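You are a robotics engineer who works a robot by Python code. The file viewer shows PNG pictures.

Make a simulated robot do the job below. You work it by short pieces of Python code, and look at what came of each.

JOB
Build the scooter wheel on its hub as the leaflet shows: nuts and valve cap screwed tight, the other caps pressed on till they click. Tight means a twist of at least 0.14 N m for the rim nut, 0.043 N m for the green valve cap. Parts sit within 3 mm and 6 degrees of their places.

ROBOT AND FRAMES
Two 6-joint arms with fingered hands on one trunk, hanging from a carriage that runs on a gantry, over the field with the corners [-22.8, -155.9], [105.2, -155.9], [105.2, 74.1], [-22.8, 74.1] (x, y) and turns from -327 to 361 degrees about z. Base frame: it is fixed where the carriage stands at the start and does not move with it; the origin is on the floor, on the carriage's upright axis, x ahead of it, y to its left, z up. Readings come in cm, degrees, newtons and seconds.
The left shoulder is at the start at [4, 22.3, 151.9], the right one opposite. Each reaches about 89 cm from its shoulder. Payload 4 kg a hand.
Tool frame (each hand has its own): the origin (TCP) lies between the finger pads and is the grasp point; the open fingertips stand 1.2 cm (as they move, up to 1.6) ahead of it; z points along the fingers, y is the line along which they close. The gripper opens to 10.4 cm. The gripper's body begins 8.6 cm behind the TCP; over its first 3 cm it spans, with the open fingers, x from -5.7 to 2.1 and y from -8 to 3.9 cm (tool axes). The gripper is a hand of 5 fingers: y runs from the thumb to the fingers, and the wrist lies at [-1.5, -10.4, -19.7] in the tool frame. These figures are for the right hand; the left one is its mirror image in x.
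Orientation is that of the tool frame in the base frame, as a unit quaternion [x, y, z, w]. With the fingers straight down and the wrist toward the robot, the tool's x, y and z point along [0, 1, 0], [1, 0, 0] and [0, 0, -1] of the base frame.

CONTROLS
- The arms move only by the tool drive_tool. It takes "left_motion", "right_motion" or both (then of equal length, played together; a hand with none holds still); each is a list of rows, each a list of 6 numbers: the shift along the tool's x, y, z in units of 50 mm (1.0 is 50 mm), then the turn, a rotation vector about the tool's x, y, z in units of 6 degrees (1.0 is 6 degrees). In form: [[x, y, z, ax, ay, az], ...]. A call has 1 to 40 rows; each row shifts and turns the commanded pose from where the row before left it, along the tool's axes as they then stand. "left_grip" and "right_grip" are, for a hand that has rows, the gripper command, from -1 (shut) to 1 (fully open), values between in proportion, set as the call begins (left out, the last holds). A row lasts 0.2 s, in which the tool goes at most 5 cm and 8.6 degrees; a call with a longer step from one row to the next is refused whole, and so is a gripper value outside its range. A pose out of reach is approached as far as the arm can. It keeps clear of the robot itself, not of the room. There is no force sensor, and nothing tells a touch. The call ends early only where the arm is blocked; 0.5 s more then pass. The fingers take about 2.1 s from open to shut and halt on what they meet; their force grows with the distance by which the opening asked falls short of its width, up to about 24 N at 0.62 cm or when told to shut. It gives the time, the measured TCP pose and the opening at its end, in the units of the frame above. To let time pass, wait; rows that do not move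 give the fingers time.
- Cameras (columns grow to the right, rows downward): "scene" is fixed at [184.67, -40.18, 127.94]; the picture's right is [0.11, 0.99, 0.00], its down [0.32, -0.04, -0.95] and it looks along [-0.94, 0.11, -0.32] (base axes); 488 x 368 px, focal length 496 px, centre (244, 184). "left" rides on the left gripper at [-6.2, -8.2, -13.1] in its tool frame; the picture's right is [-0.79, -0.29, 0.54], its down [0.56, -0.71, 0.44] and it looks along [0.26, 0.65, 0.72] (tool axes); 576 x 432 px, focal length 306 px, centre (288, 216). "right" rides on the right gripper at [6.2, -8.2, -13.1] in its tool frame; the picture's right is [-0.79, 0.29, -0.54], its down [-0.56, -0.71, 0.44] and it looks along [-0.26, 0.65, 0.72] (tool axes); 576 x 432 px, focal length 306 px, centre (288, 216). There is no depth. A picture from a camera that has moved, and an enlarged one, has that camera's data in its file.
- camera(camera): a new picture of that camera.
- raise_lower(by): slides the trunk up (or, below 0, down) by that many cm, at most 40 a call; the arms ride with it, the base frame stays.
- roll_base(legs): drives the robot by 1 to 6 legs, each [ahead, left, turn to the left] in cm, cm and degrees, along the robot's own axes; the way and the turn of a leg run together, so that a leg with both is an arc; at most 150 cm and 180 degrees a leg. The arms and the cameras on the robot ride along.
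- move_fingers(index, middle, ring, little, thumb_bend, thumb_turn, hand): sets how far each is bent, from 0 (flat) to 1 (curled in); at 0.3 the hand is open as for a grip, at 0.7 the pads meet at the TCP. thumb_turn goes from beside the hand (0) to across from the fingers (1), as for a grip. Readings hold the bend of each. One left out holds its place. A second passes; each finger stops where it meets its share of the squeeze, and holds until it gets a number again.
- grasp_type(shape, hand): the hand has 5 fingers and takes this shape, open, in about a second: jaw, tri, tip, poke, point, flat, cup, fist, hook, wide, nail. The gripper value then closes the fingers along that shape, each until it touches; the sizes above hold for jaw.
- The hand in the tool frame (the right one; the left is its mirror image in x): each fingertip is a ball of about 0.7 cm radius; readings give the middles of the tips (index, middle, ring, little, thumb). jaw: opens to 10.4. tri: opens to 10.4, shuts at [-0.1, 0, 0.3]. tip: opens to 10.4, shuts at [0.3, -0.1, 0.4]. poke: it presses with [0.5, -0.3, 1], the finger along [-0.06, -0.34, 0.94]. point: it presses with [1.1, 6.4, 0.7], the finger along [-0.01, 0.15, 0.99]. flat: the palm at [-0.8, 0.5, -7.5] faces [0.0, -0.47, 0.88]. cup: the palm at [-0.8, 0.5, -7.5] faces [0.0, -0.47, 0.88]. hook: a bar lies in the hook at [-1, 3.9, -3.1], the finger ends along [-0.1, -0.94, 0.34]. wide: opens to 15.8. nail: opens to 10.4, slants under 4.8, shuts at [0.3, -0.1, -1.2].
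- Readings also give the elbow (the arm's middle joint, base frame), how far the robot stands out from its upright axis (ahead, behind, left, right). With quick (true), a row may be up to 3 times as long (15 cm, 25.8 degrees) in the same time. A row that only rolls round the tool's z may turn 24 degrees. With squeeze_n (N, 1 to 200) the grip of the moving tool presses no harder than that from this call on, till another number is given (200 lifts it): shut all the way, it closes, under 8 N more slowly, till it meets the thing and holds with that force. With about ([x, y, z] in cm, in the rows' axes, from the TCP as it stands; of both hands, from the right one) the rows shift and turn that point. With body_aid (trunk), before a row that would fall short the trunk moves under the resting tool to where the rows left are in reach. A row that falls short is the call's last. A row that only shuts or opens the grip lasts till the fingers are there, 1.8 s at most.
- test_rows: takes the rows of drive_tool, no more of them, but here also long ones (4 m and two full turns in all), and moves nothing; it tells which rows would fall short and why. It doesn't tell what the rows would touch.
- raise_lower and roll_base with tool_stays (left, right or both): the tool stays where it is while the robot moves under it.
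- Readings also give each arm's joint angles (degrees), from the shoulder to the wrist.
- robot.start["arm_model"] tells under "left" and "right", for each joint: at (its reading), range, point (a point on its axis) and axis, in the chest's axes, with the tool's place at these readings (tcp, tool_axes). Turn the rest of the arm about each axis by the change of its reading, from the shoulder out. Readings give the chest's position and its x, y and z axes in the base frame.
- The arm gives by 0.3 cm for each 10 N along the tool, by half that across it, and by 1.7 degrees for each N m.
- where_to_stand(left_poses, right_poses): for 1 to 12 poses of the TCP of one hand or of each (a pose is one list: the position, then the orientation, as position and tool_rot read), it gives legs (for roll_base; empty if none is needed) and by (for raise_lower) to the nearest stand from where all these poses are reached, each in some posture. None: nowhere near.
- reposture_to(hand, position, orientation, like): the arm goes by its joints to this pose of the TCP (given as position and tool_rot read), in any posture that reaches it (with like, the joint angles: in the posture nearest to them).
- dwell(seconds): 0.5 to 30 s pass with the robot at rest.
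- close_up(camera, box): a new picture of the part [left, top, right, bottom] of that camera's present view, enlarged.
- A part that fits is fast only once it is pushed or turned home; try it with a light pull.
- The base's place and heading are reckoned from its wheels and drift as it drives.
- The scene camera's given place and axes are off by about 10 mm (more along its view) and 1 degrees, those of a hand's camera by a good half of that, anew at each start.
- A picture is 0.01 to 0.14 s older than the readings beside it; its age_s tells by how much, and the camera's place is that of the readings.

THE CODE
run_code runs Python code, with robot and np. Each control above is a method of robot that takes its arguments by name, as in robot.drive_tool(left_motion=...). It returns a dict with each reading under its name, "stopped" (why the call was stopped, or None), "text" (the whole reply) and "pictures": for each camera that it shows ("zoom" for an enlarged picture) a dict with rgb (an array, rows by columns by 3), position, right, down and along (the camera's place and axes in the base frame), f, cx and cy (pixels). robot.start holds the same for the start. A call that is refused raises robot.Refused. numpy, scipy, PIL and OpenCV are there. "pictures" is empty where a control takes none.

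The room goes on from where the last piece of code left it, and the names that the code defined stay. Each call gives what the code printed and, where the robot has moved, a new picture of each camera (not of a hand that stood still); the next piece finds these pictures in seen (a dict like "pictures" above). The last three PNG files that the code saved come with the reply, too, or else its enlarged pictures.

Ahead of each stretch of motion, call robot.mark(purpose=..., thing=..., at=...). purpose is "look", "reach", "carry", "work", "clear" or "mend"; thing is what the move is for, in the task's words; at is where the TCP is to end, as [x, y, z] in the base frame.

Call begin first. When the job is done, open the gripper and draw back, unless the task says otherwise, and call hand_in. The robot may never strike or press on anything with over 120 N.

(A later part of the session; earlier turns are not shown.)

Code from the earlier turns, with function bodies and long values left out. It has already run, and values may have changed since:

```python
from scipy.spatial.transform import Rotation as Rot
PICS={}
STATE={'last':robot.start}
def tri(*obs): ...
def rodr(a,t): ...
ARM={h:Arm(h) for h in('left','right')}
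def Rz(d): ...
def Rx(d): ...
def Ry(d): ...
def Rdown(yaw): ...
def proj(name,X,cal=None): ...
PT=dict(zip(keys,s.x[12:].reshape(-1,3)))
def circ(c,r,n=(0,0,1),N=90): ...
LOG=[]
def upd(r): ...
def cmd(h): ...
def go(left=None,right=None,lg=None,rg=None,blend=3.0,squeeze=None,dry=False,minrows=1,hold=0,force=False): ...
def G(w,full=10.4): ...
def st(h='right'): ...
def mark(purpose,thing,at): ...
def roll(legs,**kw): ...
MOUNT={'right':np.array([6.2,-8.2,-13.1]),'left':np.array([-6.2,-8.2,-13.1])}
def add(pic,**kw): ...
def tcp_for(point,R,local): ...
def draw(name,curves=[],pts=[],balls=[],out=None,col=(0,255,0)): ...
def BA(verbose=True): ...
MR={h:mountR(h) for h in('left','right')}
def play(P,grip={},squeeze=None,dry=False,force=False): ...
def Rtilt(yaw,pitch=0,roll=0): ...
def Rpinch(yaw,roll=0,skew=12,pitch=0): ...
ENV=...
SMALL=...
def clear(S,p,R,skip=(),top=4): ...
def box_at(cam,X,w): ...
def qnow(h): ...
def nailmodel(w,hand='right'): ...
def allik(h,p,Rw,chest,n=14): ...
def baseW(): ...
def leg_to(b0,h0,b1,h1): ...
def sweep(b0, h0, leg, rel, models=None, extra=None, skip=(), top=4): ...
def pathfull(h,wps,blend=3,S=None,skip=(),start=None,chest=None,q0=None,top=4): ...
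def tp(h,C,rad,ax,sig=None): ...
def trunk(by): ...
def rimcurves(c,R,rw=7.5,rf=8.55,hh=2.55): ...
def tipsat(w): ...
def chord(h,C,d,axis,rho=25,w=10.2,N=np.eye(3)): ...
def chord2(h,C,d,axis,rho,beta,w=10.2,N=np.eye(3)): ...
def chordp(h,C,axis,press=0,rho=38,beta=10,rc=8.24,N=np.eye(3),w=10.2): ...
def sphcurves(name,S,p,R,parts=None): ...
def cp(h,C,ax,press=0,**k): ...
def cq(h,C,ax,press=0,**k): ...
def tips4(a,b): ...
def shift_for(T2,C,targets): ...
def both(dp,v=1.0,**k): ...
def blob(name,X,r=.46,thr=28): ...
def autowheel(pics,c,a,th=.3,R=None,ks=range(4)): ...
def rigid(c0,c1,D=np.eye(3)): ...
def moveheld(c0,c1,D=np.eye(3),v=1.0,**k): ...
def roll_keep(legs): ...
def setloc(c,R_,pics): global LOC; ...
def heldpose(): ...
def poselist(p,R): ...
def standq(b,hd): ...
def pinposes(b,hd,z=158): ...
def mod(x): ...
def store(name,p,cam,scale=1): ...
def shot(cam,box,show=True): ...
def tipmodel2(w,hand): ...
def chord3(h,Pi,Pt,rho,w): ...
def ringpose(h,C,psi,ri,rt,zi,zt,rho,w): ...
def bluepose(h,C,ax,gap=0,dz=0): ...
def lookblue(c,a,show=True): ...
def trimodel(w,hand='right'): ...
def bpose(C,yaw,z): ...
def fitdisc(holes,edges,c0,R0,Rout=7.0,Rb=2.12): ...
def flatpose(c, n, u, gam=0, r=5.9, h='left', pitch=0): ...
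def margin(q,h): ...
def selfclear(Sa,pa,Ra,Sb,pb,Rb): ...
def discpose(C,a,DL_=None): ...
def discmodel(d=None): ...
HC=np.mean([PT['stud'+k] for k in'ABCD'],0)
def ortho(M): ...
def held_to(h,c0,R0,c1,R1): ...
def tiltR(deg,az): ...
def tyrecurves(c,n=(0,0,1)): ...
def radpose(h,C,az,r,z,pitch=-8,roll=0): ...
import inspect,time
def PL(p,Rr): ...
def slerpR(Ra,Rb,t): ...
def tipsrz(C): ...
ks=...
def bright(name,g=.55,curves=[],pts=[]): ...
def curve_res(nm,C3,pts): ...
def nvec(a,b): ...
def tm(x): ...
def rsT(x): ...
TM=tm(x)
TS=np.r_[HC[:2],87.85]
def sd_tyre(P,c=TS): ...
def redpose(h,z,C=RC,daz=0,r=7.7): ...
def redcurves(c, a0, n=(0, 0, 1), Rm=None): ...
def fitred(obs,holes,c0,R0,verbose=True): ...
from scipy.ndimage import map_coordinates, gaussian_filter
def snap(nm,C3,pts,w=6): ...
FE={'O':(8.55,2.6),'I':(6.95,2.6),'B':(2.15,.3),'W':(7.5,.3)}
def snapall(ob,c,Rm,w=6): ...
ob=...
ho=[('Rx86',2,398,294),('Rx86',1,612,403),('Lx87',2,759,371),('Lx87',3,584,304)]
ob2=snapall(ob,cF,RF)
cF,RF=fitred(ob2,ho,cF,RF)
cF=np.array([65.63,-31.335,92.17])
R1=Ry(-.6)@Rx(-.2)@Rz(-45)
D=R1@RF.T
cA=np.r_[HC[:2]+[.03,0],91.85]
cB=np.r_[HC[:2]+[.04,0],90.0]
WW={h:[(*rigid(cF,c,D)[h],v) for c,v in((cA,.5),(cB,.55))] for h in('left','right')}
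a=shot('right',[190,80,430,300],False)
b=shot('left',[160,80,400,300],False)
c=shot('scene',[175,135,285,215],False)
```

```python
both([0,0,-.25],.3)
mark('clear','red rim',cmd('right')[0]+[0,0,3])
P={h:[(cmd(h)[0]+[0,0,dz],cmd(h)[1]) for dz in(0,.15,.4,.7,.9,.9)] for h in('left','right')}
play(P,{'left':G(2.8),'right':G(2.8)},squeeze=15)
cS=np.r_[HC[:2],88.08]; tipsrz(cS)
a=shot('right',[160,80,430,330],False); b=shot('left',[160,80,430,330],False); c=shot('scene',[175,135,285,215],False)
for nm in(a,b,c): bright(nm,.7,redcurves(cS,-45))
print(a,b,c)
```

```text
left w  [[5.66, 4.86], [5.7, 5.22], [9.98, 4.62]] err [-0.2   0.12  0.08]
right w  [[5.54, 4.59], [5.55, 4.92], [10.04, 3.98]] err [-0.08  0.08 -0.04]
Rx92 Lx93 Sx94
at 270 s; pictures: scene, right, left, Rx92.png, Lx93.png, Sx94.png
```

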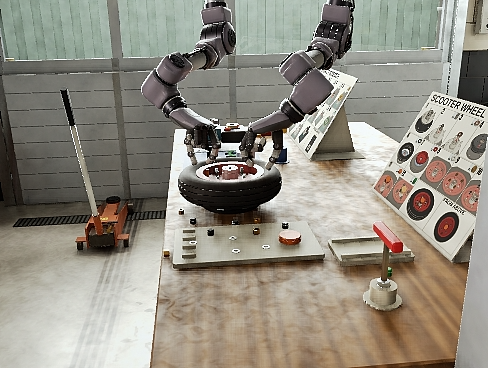

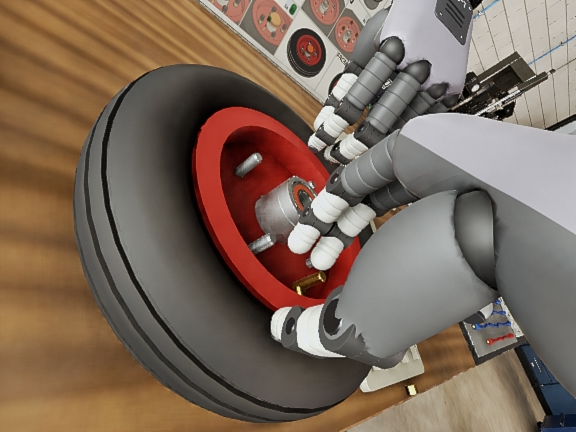

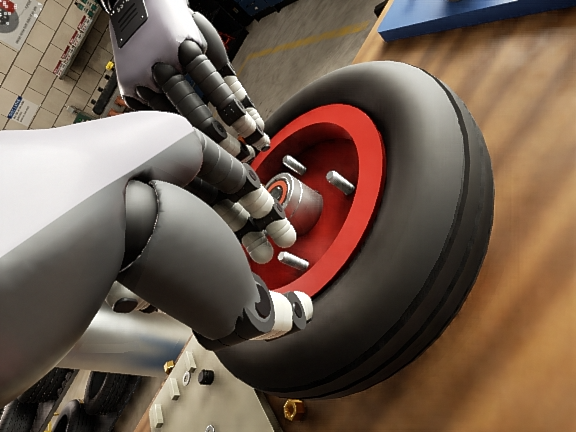

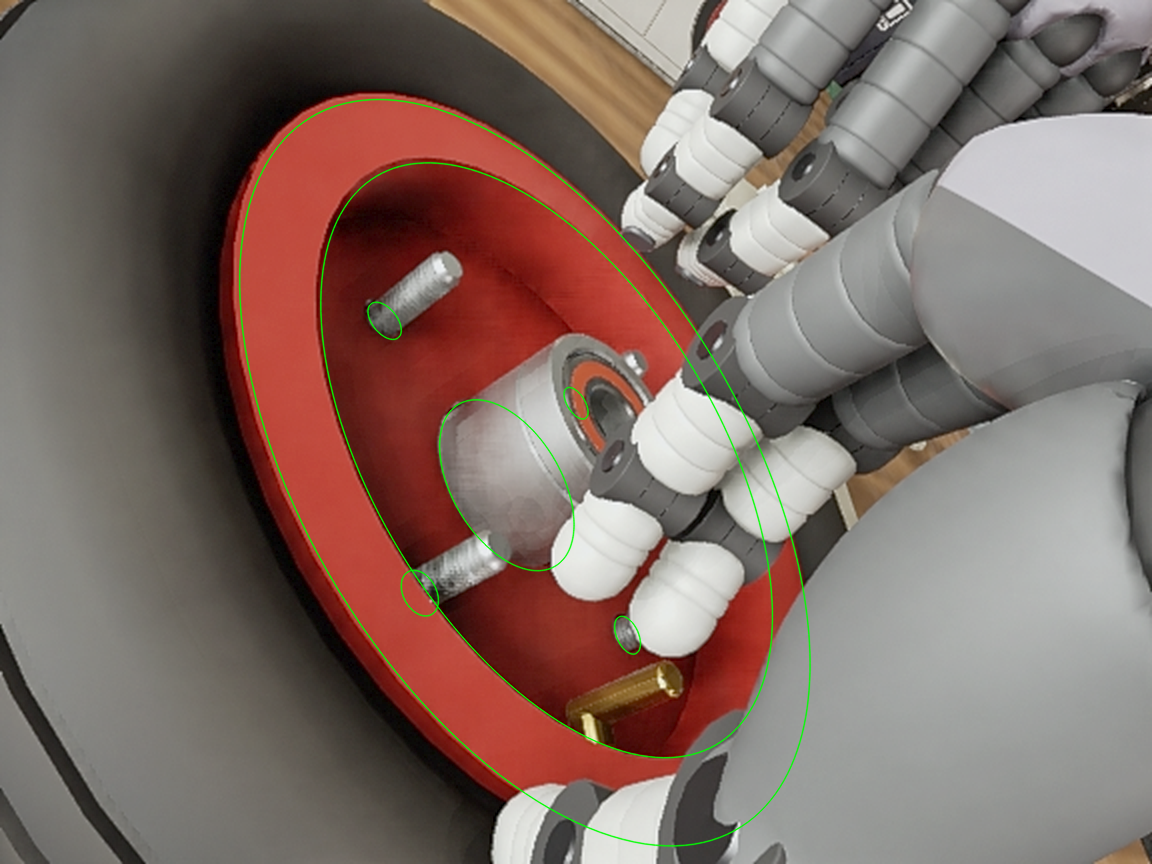

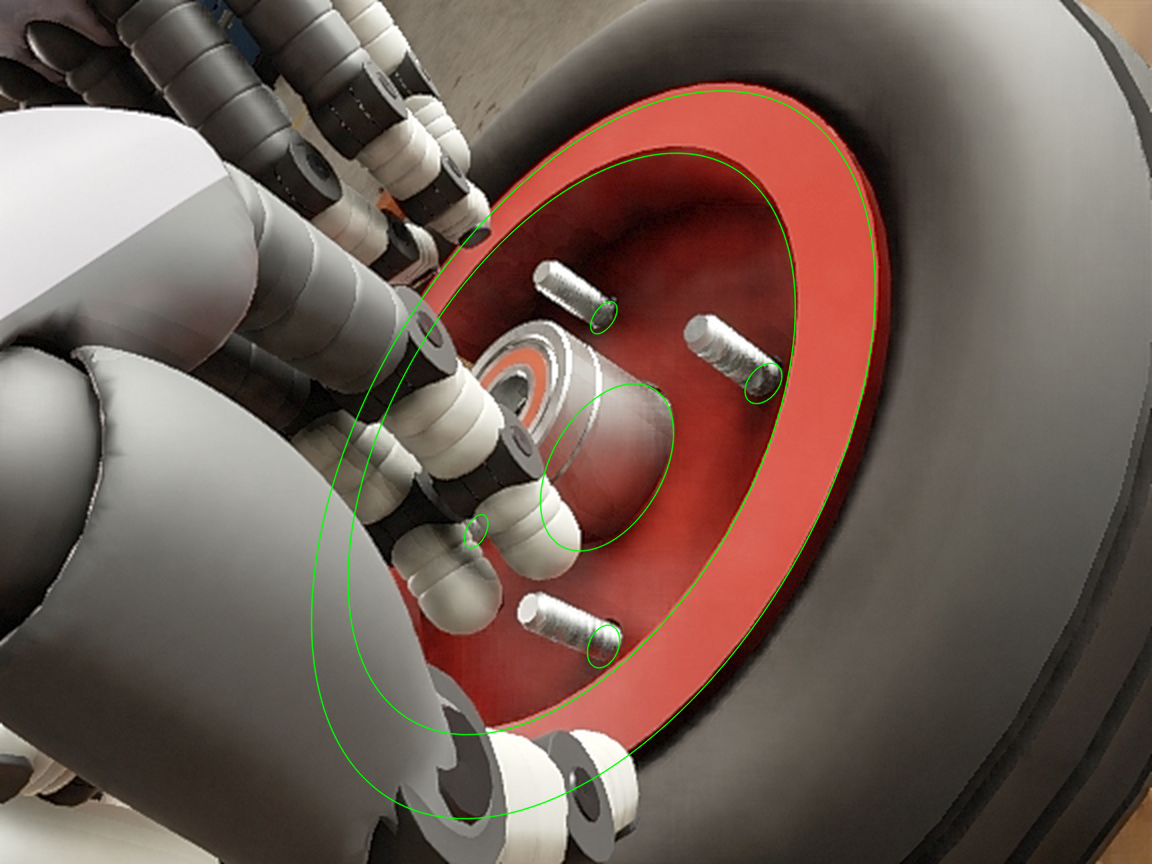

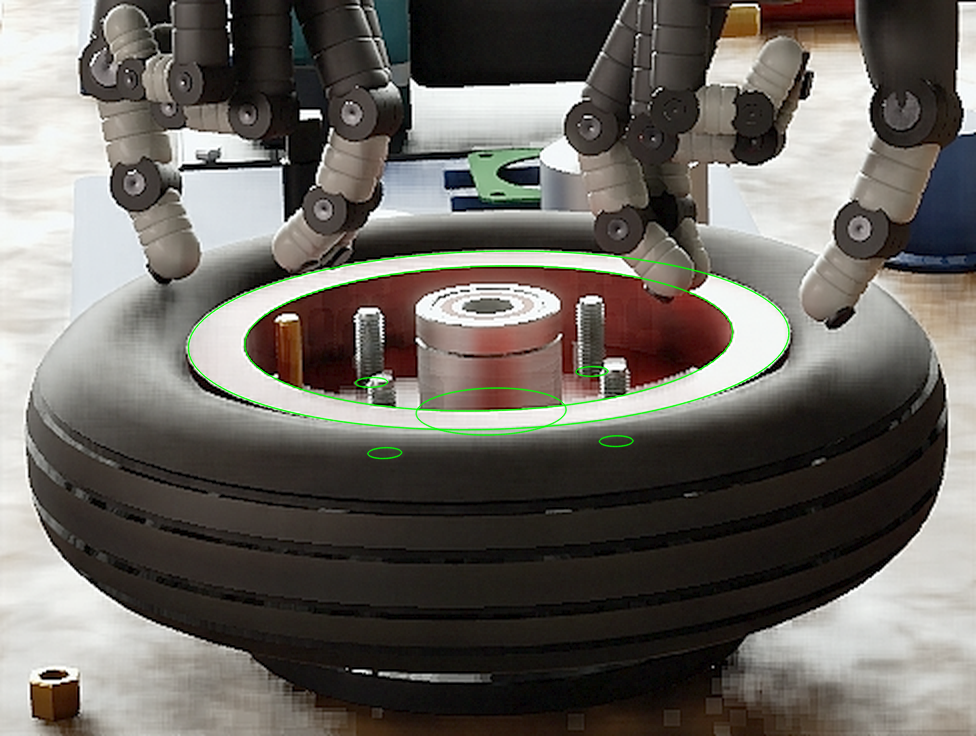

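```python
def autopts(nm,C3,azs,w=7):
    C=proj(nm,C3); return snap(nm,C3,[C[int(a%360*2)] for a in azs],w)
n0=np.array([0,0,1.]); cc=lambda f:circ(cS+n0*FE[f][1],FE[f][0],n0,721)
ob=[('Rx92','O',[(380,93),(290,135),(236,240),(245,380),(295,520),(380,660),(470,760),(500,128),(590,205)]),('Rx92','I',[(430,158),(350,195),(318,290),(340,420),(400,560),(500,680),(600,742),(520,190)]),
('Lx93','O',[(720,83),(820,120),(876,250),(858,410),(800,560),(720,675),(600,115),(520,175)]),('Lx93','I',[(680,147),(770,195),(796,300),(770,450),(700,590),(600,690),(520,727),(580,180)])]
cF,RF=fitred(snapall(ob,cS,Rz(-45)),[],cS,Rz(-45))
a=shot('right',[60,50,400,432],False); b=shot('left',[190,50,530,432],False)
for nm in(a,b,'Sx94'): bright(nm,.6,[circ(TS+[0,0,TM['G'][1]],TM['G'][0],n0,181)])
print(a,b)
a6=ARM['right']; q=qnow('right'); p,Rr,Pj,Aj=a6.fk(q,True); print('axes in tool',(Aj@Rr).round(2),((Pj-p)@Rr).round(1),a6.rng)
```

```text
c [ 65.62 -31.29  88.11] n [ 0.2  -0.13] a -44.94 rms 1.32 sd [    0.02     0.02     0.02    37.65    25.18 21358.06] [ 0. -3.  1.  1.  1.  0.  1.  1.  1. -0. -0.  0.  0. -0. -0. -2.  0.  0.  1. -1. -1. -0.  0.  1.  1.  0. -1. -0. -1.  4.  4.  0.  0.]
Rx95 Lx96
axes in tool [[-0.04 -0.99 -0.16]
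 [ 0.99 -0.02 -0.14]
 [-0.02 -1.   -0.02]
 [-0.96  0.01  0.29]
 [ 0.17 -0.79  0.59]
 [ 0.    0.6   0.8 ]] [[ 24.7   2.  -68.7]
 [ 24.5  -5.  -69.8]
 [ 26.1  -5.9 -35.3]
 [ 17.5  -5.8 -29.5]
 [ -1.5 -10.4 -19.7]
 [ -1.5  -7.1 -15.3]] [[ -66.  170.]
 [ -23.  147.]
 [   2.  144.]
 [-164.  164.]
 [-115.  115.]
 [-172.  172.]]
at 270 s; pictures: Rx95.png, Lx96.png, Sx94.png
```

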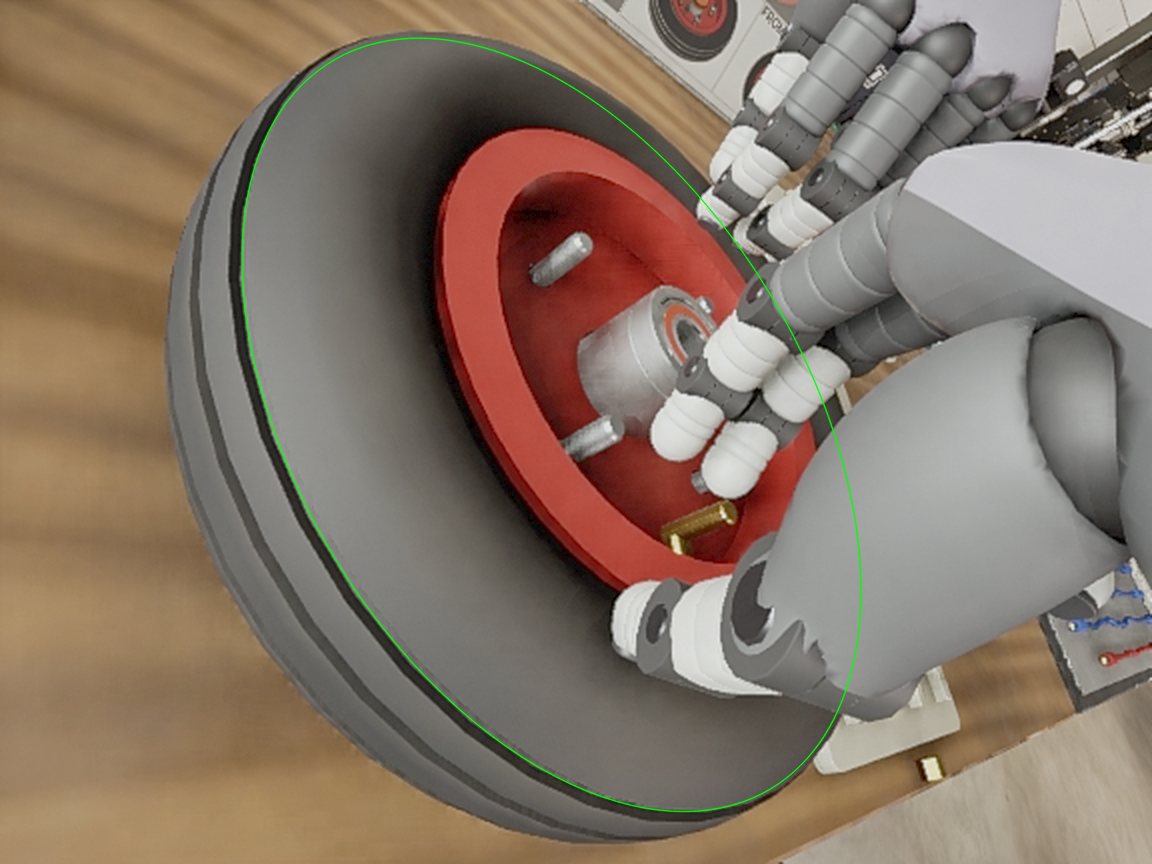

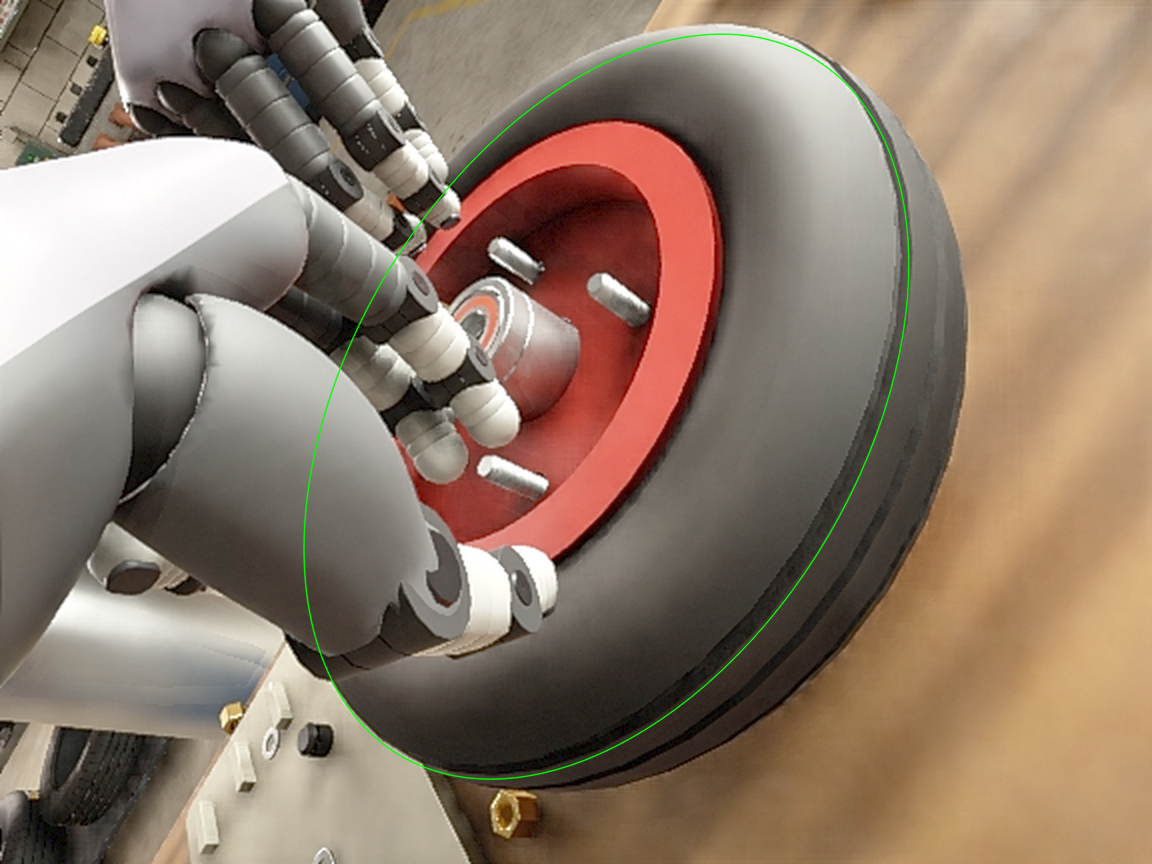

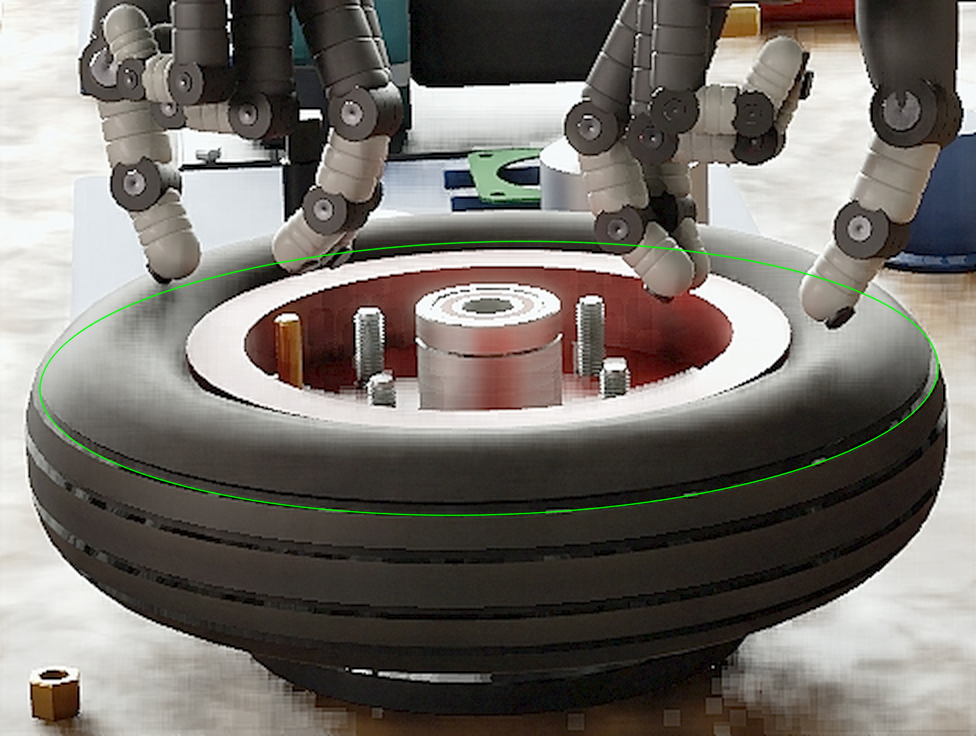

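```python
ZF=88.40
def sd_red(P):
    r=np.hypot(P[:,0]-HC[0],P[:,1]-HC[1]); z=P[:,2]
    fl=np.hypot(np.maximum(r-7.5,0),np.maximum(z-ZF,0))+np.minimum(np.maximum(r-7.5,z-ZF),0)
    dr=np.abs(r-7.75)-.8; dz=z-90.7
    wall=np.hypot(np.maximum(dr,0),np.maximum(dz,0))+np.minimum(np.maximum(dr,dz),0)
    return np.minimum(fl,np.where(z>85,wall,9))
ENV['red']=sd_red
for k in('grey','blue','flange'): ENV.pop(k,None)
VA=np.array([65.63,-37.02,91.5]); SMALL['valve']=(VA[:2],.4,91.6)
for k in('valve',): print(k,tri(('Rx92',671,680),('Sx94',288,316)))
print(ENV['post'](np.array([[65.77,-31.32,93.],[69.77,-31.32,90.]])))
ST={k:np.array([*v,90.57]) for k,v in dict(A=(69.02,-28.07),B=(62.51,-28.08),C=(62.51,-34.58),D=(69.03,-34.59)).items()}
WLOC=np.array([.33,-.03,-.62]); NC=np.array([.40,-.12,-.47])
for k,sp in ST.items():
    o=[]
    for yaw in range(-90,91,15):
        Rr=Rdown(yaw); p=tcp_for(sp+[0,0,-.5],Rr,WLOC); c=clear(nailmodel(2.6),p,Rr,('studs',),1)[0]; o.append((yaw,c[0],c[2][:3]))
    print(k,o)
for k in('w1t','washer2','washer3','washer4'):
    o=[]
    for yaw in range(-90,91,30):
        Rr=Rdown(yaw); p=tcp_for(np.r_[PT[k][:2],83.0],Rr,NC); c=clear(nailmodel(2.6),p,Rr,('tray','table'),1)[0]; o.append((yaw,c[0],c[2]))
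    print(k,PT[k].round(2),o)
```

```text
valve (array([ 65.66, -37.03,  91.49]), [0.02, 0.02])
[1.25 1.98]
A [(-90, -0.49, 'red'), (-75, -0.3, 'red'), (-60, -0.21, 'red'), (-45, 0.05, 'red'), (-30, -0.51, 'red'), (-15, -0.6, 'red'), (0, -0.67, 'red'), (15, -1.0, 'pos'), (30, -1.35, 'pos'), (45, -1.35, 'pos'), (60, -1.35, 'pos'), (75, -0.6, 'red'), (90, -0.6, 'red')]
B [(-90, -0.49, 'red'), (-75, -0.95, 'pos'), (-60, -1.51, 'pos'), (-45, -1.38, 'pos'), (-30, -0.68, 'pos'), (-15, -0.49, 'red'), (0, -0.49, 'red'), (15, -0.3, 'red'), (30, -0.21, 'red'), (45, 0.06, 'red'), (60, -0.5, 'red'), (75, -0.6, 'red'), (90, -0.67, 'red')]
C [(-90, -0.6, 'red'), (-75, -0.35, 'red'), (-60, -0.19, 'val'), (-45, -0.53, 'val'), (-30, -0.3, 'red'), (-15, -0.47, 'red'), (0, -0.49, 'red'), (15, -0.95, 'pos'), (30, -1.51, 'pos'), (45, -1.37, 'pos'), (60, -0.68, 'pos'), (75, -0.49, 'red'), (90, -0.49, 'red')]
D [(-90, -0.67, 'red'), (-75, -1.0, 'pos'), (-60, -1.35, 'pos'), (-45, -1.35, 'pos'), (-30, -1.35, 'pos'), (-15, -0.62, 'red'), (0, -0.6, 'red'), (15, -0.36, 'red'), (30, -1.14, 'val'), (45, -0.32, 'val'), (60, -0.3, 'red'), (75, -0.48, 'red'), (90, -0.49, 'red')]
w1t [ 89.43 -32.8   83.14] [(-90, 0.27, 'nut3'), (-60, 0.4, 'nut3'), (-30, 1.3, 'cap4'), (0, 2.27, 'cap4'), (30, 0.6, 'cap4'), (60, -0.27, 'cap4'), (90, 0.44, 'nut3')]
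washer2 [ 90.49 -41.33  83.13] [(-90, 1.27, 'nut4'), (-60, -0.05, 'cap4'), (-30, 0.71, 'cap4'), (0, 2.08, 'nut4'), (30, 2.34, 'nut4'), (60, 2.9, 'nut4'), (90, 1.08, 'nut4')]
washer3 [ 94.53 -26.5   83.14] [(-90, -0.5, 'orange'), (-60, -0.92, 'orange'), (-30, 0.69, 'orange'), (0, 1.45, 'nut3'), (30, 2.27, 'nut3'), (60, 1.44, 'orange'), (90, -0.18, 'orange')]
washer4 [ 95.54 -32.71  83.15] [(-90, 3.19, 'cap4'), (-60, 3.91, 'cap4'), (-30, 3.77, 'nut3'), (0, 4.36, 'tyre'), (30, 4.17, 'cap4'), (60, 5.43, 'cap4'), (90, 4.75, 'orange')]
at 270 s; pictures: none, as the robot has not moved
```

```python
VA=np.array([65.66,-37.03,91.49]); SMALL['valve']=(VA[:2],.38,91.5)
NM=nailmodel(2.1)
for k,sp in ST.items():
    res=[]
    for yaw in range(-180,180,5):
        for pitch in(-5,0,5):
            Rr=Rtilt(yaw,pitch); p=tcp_for(sp+[0,0,-.35],Rr,WLOC); c=clear(NM,p,Rr,('studs',),2); res.append((c[0][0],yaw,pitch,c[0][1:],c[1]))
    res.sort(key=lambda r:-r[0]); print(k)
    for r_ in [r_ for r_ in res if abs(r_[1])<100][:5]+[r_ for r_ in res if abs(r_[1])>=100][:3]: print('   ',r_)
print([ (l['time'] if 'time' in l else None,l['right_opening'] if 'right_opening' in l else None) for l in LOG[:2]], list(LOG[-1].keys()))
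```

```text
A
    (0.47, -55, 5, ('thumb', 'red'), (0.53, 'curl', 'post'))
    (0.36, -45, -5, ('index', 'red'), (0.36, 'thumb', 'red'))
    (0.35, -50, 0, ('thumb', 'red'), (0.41, 'index', 'red'))
    (0.35, -50, 5, ('index', 'red'), (0.53, 'curl', 'post'))
    (0.34, -60, 5, ('thumb', 'red'), (0.51, 'curl', 'post'))
    (0.62, 120, -5, ('thumb', 'red'), (0.63, 'index', 'red'))
    (0.61, 130, 5, ('thumb', 'red'), (0.74, 'index', 'red'))
    (0.56, 125, 0, ('thumb', 'red'), (0.7, 'index', 'red'))
B
    (0.46, 35, 5, ('thumb', 'red'), (0.53, 'curl', 'post'))
    (0.36, 40, 5, ('index', 'red'), (0.53, 'curl', 'post'))
    (0.35, 40, 0, ('thumb', 'red'), (0.43, 'index', 'red'))
    (0.35, 45, -5, ('thumb', 'red'), (0.37, 'index', 'red'))
    (0.34, 30, 5, ('thumb', 'red'), (0.51, 'curl', 'post'))
    (0.62, -150, -5, ('index', 'red'), (0.64, 'thumb', 'red'))
    (0.62, -140, 5, ('thumb', 'red'), (0.73, 'index', 'red'))
    (0.57, -145, 0, ('thumb', 'red'), (0.7, 'index', 'red'))
C
    (0.25, -70, -5, ('index', 'red'), (0.45, 'index', 'valve'))
    (0.21, -65, -5, ('index', 'valve'), (0.42, 'index', 'red'))
    (0.18, -65, 0, ('index', 'valve'), (0.26, 'index', 'red'))
    (0.12, -65, 5, ('index', 'valve'), (0.17, 'index', 'red'))
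    (0.1, -75, -5, ('index', 'red'), (0.7, 'index', 'valve'))
    (0.21, 115, 5, ('thumb', 'valve'), (0.24, 'thumb', 'red'))
    (0.19, 110, 5, ('thumb', 'red'), (0.26, 'curl', 'post'))
    (0.14, 105, 5, ('curl', 'post'), (0.17, 'thumb', 'red'))
D
    (0.23, 55, 5, ('thumb', 'red'), (0.43, 'thumb', 'valve'))
    (0.18, 60, 5, ('thumb', 'red'), (0.74, 'thumb', 'valve'))
    (0.13, 50, 5, ('thumb', 'valve'), (0.32, 'thumb', 'red'))
    (0.13, 65, 5, ('thumb', 'red'), (0.88, 'thumb', 'tyre'))
    (0.04, 70, 5, ('thumb', 'red'), (0.81, 'thumb', 'tyre'))
    (0.34, -135, -5, ('index', 'red'), (0.34, 'thumb', 'red'))
    (0.19, -135, 0, ('index', 'red'), (0.34, 'index', 'valve'))
    (0.18, -130, -5, ('index', 'red'), (0.6, 'thumb', 'red'))
[(None, None), (None, None)] ['stopped', 'clock', 'left_position', 'left_tool_rot', 'left_grip_width', 'left_shape', 'left_bend', 'left_fingertips', 'left_joint angles', 'left_elbow', 'right_position', 'right_tool_rot', 'right_grip_width', 'right_shape', 'right_bend', 'right_fingertips', 'right_joint angles', 'right_elbow', "left joints allow a turn about the tool's z of", "right joints allow a turn about the tool's z of", 'trunk travel left (down, up)', 'robot x, y, heading', 'stands out', 'chest position', 'chest axes']
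at 270 s; pictures: none, as the robot has not moved
```

```python
TS[:2]=[65.70,-31.44]
PC=np.array([.25,-.08,.33])
def bestpick(k,ctr,yaws,w=2.6,tilts=(0,8,15,22,30),skip=()):
    out=[]; S=tipmodel2(w,'right'); rad=np.r_[ctr[:2]-TS[:2],0]; rad/=np.linalg.norm(rad)
    for yaw in yaws:
        for t in tilts:
            Rr=rodr(np.cross([0,0,1],rad),np.radians(t))@Rpinch(yaw) if False else Rot.from_rotvec(np.cross([0,0,1],rad)*np.radians(t)).as_matrix()@Rpinch(yaw)
            p=tcp_for(ctr,Rr,PC); c=clear(S,p,Rr,(k,'table','tray')+tuple(skip),2); out.append((yaw,t,c[0]))
    return out
for k,z in(('nut1',82.9),('nut2',82.9),('cap2',82.95),('cap3',82.95)):
    ctr=np.r_[PT[k][:2],z]; az=np.degrees(np.arctan2(*(ctr[:2]-TS[:2])[::-1])); print(k,round(az),round(np.linalg.norm(ctr[:2]-TS[:2]),2))
    for yw in(az+90,az-90):
        print('   ',[(round(a),b,c[0],c[1][:3],c[2][:4]) for a,b,c in bestpick(k,ctr,[yw])])
```

```text
nut1 -67 13.66
    [(23, 0, -1.21, 'thu', 'tyre'), (23, 8, -0.3, 'thu', 'tyre'), (23, 15, 0.34, 'thu', 'tyre'), (23, 22, 0.7, 'thu', 'tyre'), (23, 30, 1.01, 'thu', 'tyre')]
    [(-157, 0, -2.71, 'cur', 'tyre'), (-157, 8, -3.1, 'cur', 'tyre'), (-157, 15, -2.79, 'cur', 'tyre'), (-157, 22, -2.77, 'cur', 'tyre'), (-157, 30, -2.12, 'cur', 'tyre')]
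nut2 20 15.04
    [(110, 0, 0.06, 'thu', 'tyre'), (110, 8, 1.04, 'thu', 'tyre'), (110, 15, 0.98, 'cur', 'cap1'), (110, 22, 0.17, 'cur', 'cap1'), (110, 30, -0.29, 'cur', 'cap1')]
    [(-70, 0, -2.59, 'cur', 'tyre'), (-70, 8, -2.89, 'cur', 'tyre'), (-70, 15, -2.99, 'cur', 'tyre'), (-70, 22, -2.12, 'cur', 'tyre'), (-70, 30, -1.08, 'cur', 'tyre')]
cap2 0 14.86
    [(90, 0, -0.1, 'thu', 'tyre'), (90, 8, 0.75, 'ind', 'nut2'), (90, 15, 0.79, 'ind', 'nut2'), (90, 22, 0.71, 'cur', 'nut3'), (90, 30, 0.28, 'cur', 'nut3')]
    [(-90, 0, -2.77, 'cur', 'tyre'), (-90, 8, -2.7, 'cur', 'tyre'), (-90, 15, -3.01, 'cur', 'tyre'), (-90, 22, -2.22, 'cur', 'tyre'), (-90, 30, -1.21, 'cur', 'tyre')]
cap3 -39 15.26
    [(51, 0, 0.28, 'thu', 'tyre'), (51, 8, 1.26, 'thu', 'tyre'), (51, 15, 1.86, 'thu', 'tyre'), (51, 22, 2.15, 'thu', 'tyre'), (51, 30, 2.42, 'thu', 'tyre')]
    [(-129, 0, -2.38, 'cur', 'tyre'), (-129, 8, -3.05, 'cur', 'tyre'), (-129, 15, -2.84, 'cur', 'tyre'), (-129, 22, -1.92, 'cur', 'tyre'), (-129, 30, -0.86, 'cur', 'tyre')]
at 270 s; pictures: none, as the robot has not moved
```

```python
def leanR(az,t): return Rot.from_rotvec(np.cross([0,0,1],Rz(az)[:,0])*np.radians(t)).as_matrix()
PO={}
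for k,yaw in(('w1t',0),('washer3',35),('washer4',60),('washer2',90)): PO[k]=(tcp_for(np.r_[PT[k][:2],83],Rdown(yaw),NC),Rdown(yaw))
for k,yaw,pi in(('A',125,0),('B',40,2),('C',113,5),('D',56,5)):
    Rr=Rtilt(yaw,pi); PO[k]=(tcp_for(ST[k],Rr,WLOC),Rr); PO[k+'up']=(PO[k][0]+[0,0,4],Rr)
for k,az,t in(('nut1',-67,18),('nut2',20,9),('cap2',0,9),('cap3',-39,6)):
    Rr=leanR(az,t)@Rpinch(az+90); PO[k]=(tcp_for(np.r_[PT[k][:2],82.9],Rr,PC),Rr)
Rr=leanR(-90,50)@Rpinch(0); PO['nut4']=(tcp_for([93.2,-46.6,82.75],Rr,PC),Rr)
t=time.time(); res=[]; seed={k:[20,10,60,0,-50,0] for k in PO}
for k in PO:
    s_=allik('right',*PO[k],(54,-10,146,0),10); print(k,s_)
print(time.time()-t)
```

```text
w1t [[-19, -6, 95, -6, -39, -1]]
washer3 [[-6, -6, 89, 19, -54, -45], [-6, 9, 77, -139, 45, 126]]
washer4 [[3, 17, 62, -121, 59, 92], [2, 7, 82, 42, -68, -70]]
washer2 [[7, 25, 52, -116, 78, 61], [4, 19, 76, 56, -85, -99]]
A [[-26, -6, 120, 27, -115, -120], [-26, 17, 106, -133, 99, 59]]
Aup [[-26, 20, 113, -129, 102, 65]]
B [[-60, -6, 131, 29, -48, -61], [-60, 22, 116, -131, 28, 123]]
Bup [[-63, 29, 125, -140, 29, 141]]
C [[-44, 14, 129, 41, -92, -105], [-43, 34, 110, -120, 74, 68]]
Cup [[-47, 18, 137, 44, -94, -99], [-45, 41, 118, -116, 73, 75]]
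D [[-48, 16, 129, 37, -59, -55], [-47, 37, 110, -118, 41, 116]]
Dup [[-50, 46, 119, -121, 38, 129], [-51, 20, 136, 36, -61, -49]]
nut1 [[-45, 33, 106, 60, -28, -20], [-43, 34, 83, -76, 26, 112]]
nut2 [[-8, 11, 79, -135, 87, 77], [-9, -4, 94, 30, -98, -94]]
cap2 [[-12, 20, 79, -122, 74, 88], [-14, 8, 99, 44, -85, -77]]
cap3 [[-32, 26, 106, 54, -47, -46], [-30, 33, 83, -98, 39, 105]]
nut4 [[3, 28, 32, -69, 56, 126], [-1, 31, 60, 97, -51, -23]]
2.159939765930176
at 270 s; pictures: none, as the robot has not moved
```

```python
SE={'w1t':[-19,-6,95,-6,-39,-1],'washer3':[-6,-6,89,19,-54,-45],'washer4':[2,7,82,42,-68,-70],'washer2':[4,19,76,56,-85,-99],'A':[-26,-6,120,27,-100,-120],'Aup':[-26,-6,120,27,-100,-120],'B':[-40,-6,121,29,-48,-61],'Bup':[-40,-6,121,29,-48,-61],'C':[-44,14,129,41,-92,-105],'Cup':[-44,14,129,41,-92,-105],'D':[-48,16,129,37,-59,-55],'Dup':[-48,16,129,37,-59,-55],'nut1':[-45,33,106,60,-28,-20],'nut2':[-9,-4,94,30,-98,-94],'cap2':[-14,8,99,44,-85,-77],'cap3':[-32,26,106,54,-47,-46],'nut4':[-1,31,60,97,-51,-23]}
def standscore(PO,SE,ch):
    c=np.array(ch[:3],float); C=Rz(ch[3]); o={}
    for k,(p,Rr) in PO.items():
        q,e=ARM['right'].ik(C.T@(p-c),C.T@Rr,SE[k],40); o[k]=margin(q,'right') if e<.05 else -20-e
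        if e<.05: o[k]=min(o[k],(144-q[2])*1.5)
    return o
t=time.time(); res=[]
for bx in(48,52,56):
  for by in(-10,-6,-2):
    for hd in(-10,0):
      for cz in(147,151,154.8):
        o=standscore(PO,SE,(bx,by,cz,hd)); k=min((k for k in o if k!='nut4'),key=o.get); res.append((round(o[k]),k,round(o['nut4']),bx,by,hd,cz))
print(time.time()-t)
for r_ in sorted(res,key=lambda r:-min(r[0],r[2]))[:8]: print(r_)
for r_ in sorted(res,key=lambda r:-r[0])[:8]: print(r_)
```

```text
5.2965404987335205
(3, 'Aup', 12, 56, -10, 0, 151)
(1, 'Aup', -21, 52, -10, 0, 151)
(-21, 'Aup', 9, 52, -6, 0, 147)
(-22, 'Aup', -22, 48, -6, 0, 147)
(-22, 'Aup', -21, 56, -10, -10, 151)
(-22, 'Aup', 38, 56, -10, 0, 147)
(-22, 'Bup', 25, 56, -6, 0, 147)
(2, 'Bup', -22, 56, -6, 0, 151)
(7, 'Bup', -24, 56, -10, 0, 154.8)
(7, 'Bup', -26, 56, -6, 0, 154.8)
(3, 'Aup', -24, 52, -6, 0, 151)
(3, 'Aup', 12, 56, -10, 0, 151)
(2, 'Bup', -23, 52, -2, 0, 147)
(2, 'Bup', -22, 56, -6, 0, 151)
(1, 'Aup', -25, 48, -2, 0, 147)
(1, 'Aup', -21, 52, -10, 0, 151)
at 270 s; pictures: none, as the robot has not moved
```

```python
PLY={'A':(-51,2),'B':(39,2),'C':(-68,-4),'D':(56,5)}
PO.pop('nut4')
for k,(yaw,pi) in PLY.items():
    Rr=Rtilt(yaw,pi); PO[k]=(tcp_for(ST[k],Rr,WLOC),Rr); PO[k+'up']=(PO[k][0]+[0,0,4],Rr)
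PO['washer2']=(tcp_for(np.r_[PT['washer2'][:2],83],Rdown(-90),NC),Rdown(-90))
for k in PO:
    s_=[q for q in allik('right',*PO[k],(46,2,151,0),10) if q[4]<0]; print(k,s_)
    if s_: SE[k]=s_[0]
res=[]
for bx in(44,47,50):
  for by in(-1,2,5,8):
    for hd in(-10,0):
      for cz in(148,151,154.8):
        o=standscore(PO,SE,(bx,by,cz,hd)); k=sorted(o,key=o.get)[:3]; res.append((round(o[k[0]]),[(j,round(o[j])) for j in k],bx,by,hd,cz))
for r_ in sorted(res,key=lambda r:-r[0])[:10]: print(r_)
```

```text
w1t [[-1, 10, 69, 15, -31, -7]]
washer3 [[14, 9, 56, 43, -46, -59]]
washer4 []
washer2 [[18, 6, 36, -38, -59, 110]]
A [[-35, -7, 103, -42, -49, 69]]
Aup [[-37, -9, 112, -39, -54, 62]]
B [[-47, 24, 115, 43, -38, -45]]
Bup [[-51, 28, 123, 39, -38, -36]]
C [[-42, 0, 101, -50, -53, 97]]
Cup [[-45, 0, 110, -47, -57, 91]]
D [[-33, 36, 106, 61, -51, -61]]
Dup [[-38, 44, 114, 62, -48, -52]]
nut1 [[-20, 39, 71, 91, -40, -51]]
nut2 [[11, 11, 60, 43, -89, -106]]
cap2 [[8, 19, 61, 56, -80, -94]]
cap3 [[-8, 32, 70, 76, -52, -71]]
(6, [('Bup', 6), ('washer4', 7), ('B', 12)], 47, 5, 0, 148)
(1, [('Aup', 1), ('A', 7), ('Bup', 8)], 50, 2, 0, 151)
(0, [('Bup', 0), ('B', 7), ('Dup', 10)], 50, 5, 0, 148)
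(-3, [('Aup', -3), ('A', 3), ('Bup', 9)], 47, 2, 0, 148)
(-4, [('Aup', -4), ('A', 3), ('Bup', 3)], 50, 2, 0, 148)
(-19, [('Aup', -19), ('A', -10), ('washer4', 2)], 47, -1, 0, 151)
(-20, [('Aup', -20), ('A', -10), ('Cup', 9)], 50, -1, 0, 151)
(-20, [('washer4', -20), ('Aup', 0), ('A', 5)], 50, 5, -10, 148)
(-20, [('washer4', -20), ('Bup', 6), ('B', 12)], 50, 5, 0, 151)
(-21, [('washer4', -21), ('Aup', -2), ('A', 4)], 44, 2, 0, 148)
at 270 s; pictures: none, as the robot has not moved
```

```python
b0,h0=baseW(); C0=Rz(h0); bS=np.array([46.5,3.5,b0[2]]); leg=leg_to(b0,h0,bS,0); print(leg)
relL=np.array([32,14,114-151.]); RrelL=Rdown(-85)
pl,Rl=cmd('left'); pr,Rr_=cmd('right')
Wl=[(pl+[0,0,4],Rl,3),(b0+C0@relL,C0@RrelL,4)]
Wr=[(pr+[0,0,3],Rr_,3),(b0+C0@np.array([43,-20,101-b0[2]]),C0@Rdown(40),4)]
Ql=pathfull('left',Wl,3,trimodel(3,'left')); Qr=pathfull('right',Wr,3,trimodel(3,'right'))
rel={'left':(relL,RrelL,Ql[-1]),'right':(C0.T@(Wr[-1][0]-b0),C0.T@Wr[-1][1],Qr[-1])}
print(sweep(b0,h0,leg,rel,{h:trimodel(8,h) for h in rel},top=5))
print(sweep(np.r_[bS[:2],151],0,[0,0,0],rel,{h:trimodel(8,h) for h in rel},top=3))
go(left=Wl,right=Wr,dry=True)
```

```text
[13.66, 18.92, 28.93]
left rows 10 ikerr 6.67 qmin [  -4.  -12.   85.   29. -115.  -96.] qmax [  1.  -9. 138.  37. -75. -60.] [(0.66, 'thumb', 'tyre'), (1.81, 'thumb', 'red'), (1.95, 'index', 'red'), (8.65, 'index', 'tyre')]
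right rows 10 ikerr 0 qmin [  -4.   -8.   81.   24.  -80. -100.] qmax [  4.  -0. 105.  39. -73. -41.] [(0.42, 'thumb', 'tyre'), (1.46, 'middle', 'valve'), (1.46, 'thumb', 'red'), (4.64, 'index', 'red')]
[(7.59, 'left', 'thumb', 'leaflet'), (8.52, 'right', 'index', 'tyre'), (8.56, 'right', 'middle', 'tyre'), (8.59, 'right', 'thumb', 'tyre'), (9.05, 'left', 'forearm', 'leaflet')]
[(3.77, 'left', 'thumb', 'leaflet'), (5.97, 'left', 'forearm', 'leaflet'), (7.6, 'left', 'curl', 'leaflet')]
left 10 {'err': np.float64(6.67), 'jump': np.float64(7.8), 'margin': array([ 62.,  11.,   6., 127.,   0.,  77.]), 'q': array([  -1.,   -9.,  138.,   37., -115.,  -60.])}
right 10 {'err': 0, 'jump': np.float64(7.9), 'margin': array([ 62.,  15.,  39., 125.,  35.,  73.]), 'q': array([ -4.,  -0., 105.,  24., -73., -41.])}
TEST: ["row 5, 6, 10 (row 5: the arm would meet the robot's body; short by 1.5 cm and 1.0 degrees; another posture of the arm reaches the last pose; with body_aid the robot looks for a place from which the rows are in reach)"]
at 270 s; pictures: scene
```

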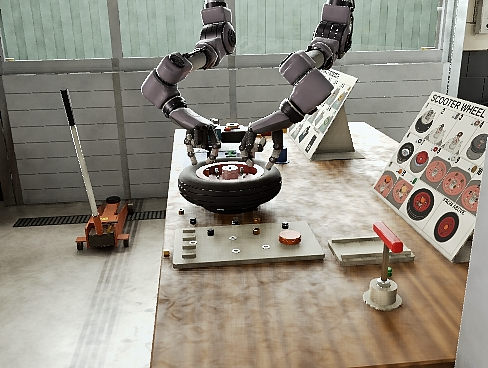

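```python
relL=np.array([35,12,116-151.]); RrelL=Rtilt(-85,-28)
Wl=[(pl+[0,0,2.5]+C0@[0,2,0],Rl,3),(b0+C0@relL,C0@RrelL,4)]
Ql=pathfull('left',Wl,3,trimodel(3,'left'))
rel['left']=(relL,RrelL,Ql[-1])
print(sweep(b0,h0,leg,rel,{h:trimodel(8,h) for h in rel},top=3),sweep(np.r_[bS[:2],151],0,[0,0,0],rel,{h:trimodel(8,h) for h in rel},top=3))
pw=np.r_[bS[:2],151]+relL; cam=pw+RrelL@MOUNT['left']; Y=(RrelL@MR['left']).T@(np.r_[HC[:2],89]-cam); print(cam,288+306*Y[0]/Y[2],216+306*Y[1]/Y[2],np.linalg.norm(Y))
go(left=Wl,right=Wr,dry=True)
```

```text
left rows 10 ikerr 0 qmin [ -5.  -9.  85.  35. -94. -96.] qmax [  1.  20. 130.  82. -75. -52.] [(0.6, 'thumb', 'tyre'), (1.86, 'index', 'red'), (1.86, 'thumb', 'red'), (2.66, 'middle', 'red')]
[(7.38, 'left', 'thumb', 'leaflet'), (8.52, 'right', 'index', 'tyre'), (8.56, 'right', 'middle', 'tyre')] [(3.57, 'left', 'thumb', 'leaflet'), (9.32, 'left', 'curl', 'leaflet'), (9.99, 'left', 'forearm', 'leaflet')]
[ 74.16  28.3  123.72] 447.71360851220675 180.45227505939266 69.49558080809064
left 10 {'err': 0, 'jump': np.float64(7.9), 'margin': array([61., 15., 14., 82., 21., 77.]), 'q': array([ -5.,  20., 130.,  82., -88., -52.])}
right 10 {'err': 0, 'jump': np.float64(7.9), 'margin': array([ 62.,  15.,  39., 125.,  35.,  73.]), 'q': array([ -4.,  -0., 105.,  24., -73., -41.])}
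at 270 s; pictures: scene
```

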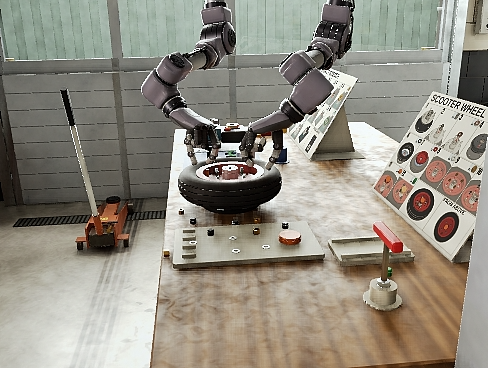

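```python
mark('clear','red rim',Wr[-1][0])
go(left=Wl,right=Wr,squeeze=200)
mark('reach','washer',np.r_[PT['w1t'][:2],83.5])
roll([leg]); trunk(round(151-STATE['last']['chest position'][2],1))
upd(robot.grasp_type(shape='nail',hand='right'))
print(baseW()); st('right'); st('left')
a=shot('right',[0,130,330,432],False); draw(a,pts=[PT[k] for k in ks]); print(a,{k:proj(a,PT[k]).round().tolist() for k in ks if 0<proj(a,PT[k])[0]<1152 and 0<proj(a,PT[k])[1]<864})
b=shot('left',box_at('left',np.r_[HC[:2],89],130),False); draw(b,pts=list(ST.values())+[VA]); print(b)
```

```text
base [46.22, 2.97, -0.2] chest [46.44, 3.02, 154.9]
trunk [46.48, 3.18, 150.97] [-68.2, 11.8]
(array([ 46.37,   3.15, 150.97]), np.float64(0.016857226282415032))
right t 276.7 pos [ 89.51 -16.83  97.05] err [ 0.09  0.03 -0.02] roterr [0. 0. 0.] w 10.13 bend [0.31, 0.9, 0.95, 0.96, 0.33, 0.98] 
  tips [[1.17, 5.66, 0.29], [-1.0, -0.25, -4.24], [-2.61, -0.7, -5.59], [-4.22, -0.91, -6.17], [0.07, -5.91, 0.24]] q [-4.1, -0.2, 0.0, 104.8, 23.8, -72.4, -41.5]
left t 276.7 pos [ 81.22  15.13 115.84] err [ 0.08 -0.03  0.  ] roterr [-0.    0.03  0.11] w 2.86 bend [0.59, 0.59, 0.95, 0.96, 0.59, 1.0] 
  tips [[-0.75, 2.15, 0.39], [1.0, 2.14, 0.38], [2.57, -0.68, -5.54], [4.24, -1.07, -6.24], [0.01, -2.24, 0.26]] q [-5.6, 20.5, 0.0, 130.6, 82.3, -87.1, -52.2]
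Rx97 {'cap1t': [530.0, 774.0], 'oranget': [737.0, 656.0], 'washer3': [859.0, 790.0]}
Lx98
at 277 s; pictures: scene, right, left, Rx97.png, Lx98.png
```

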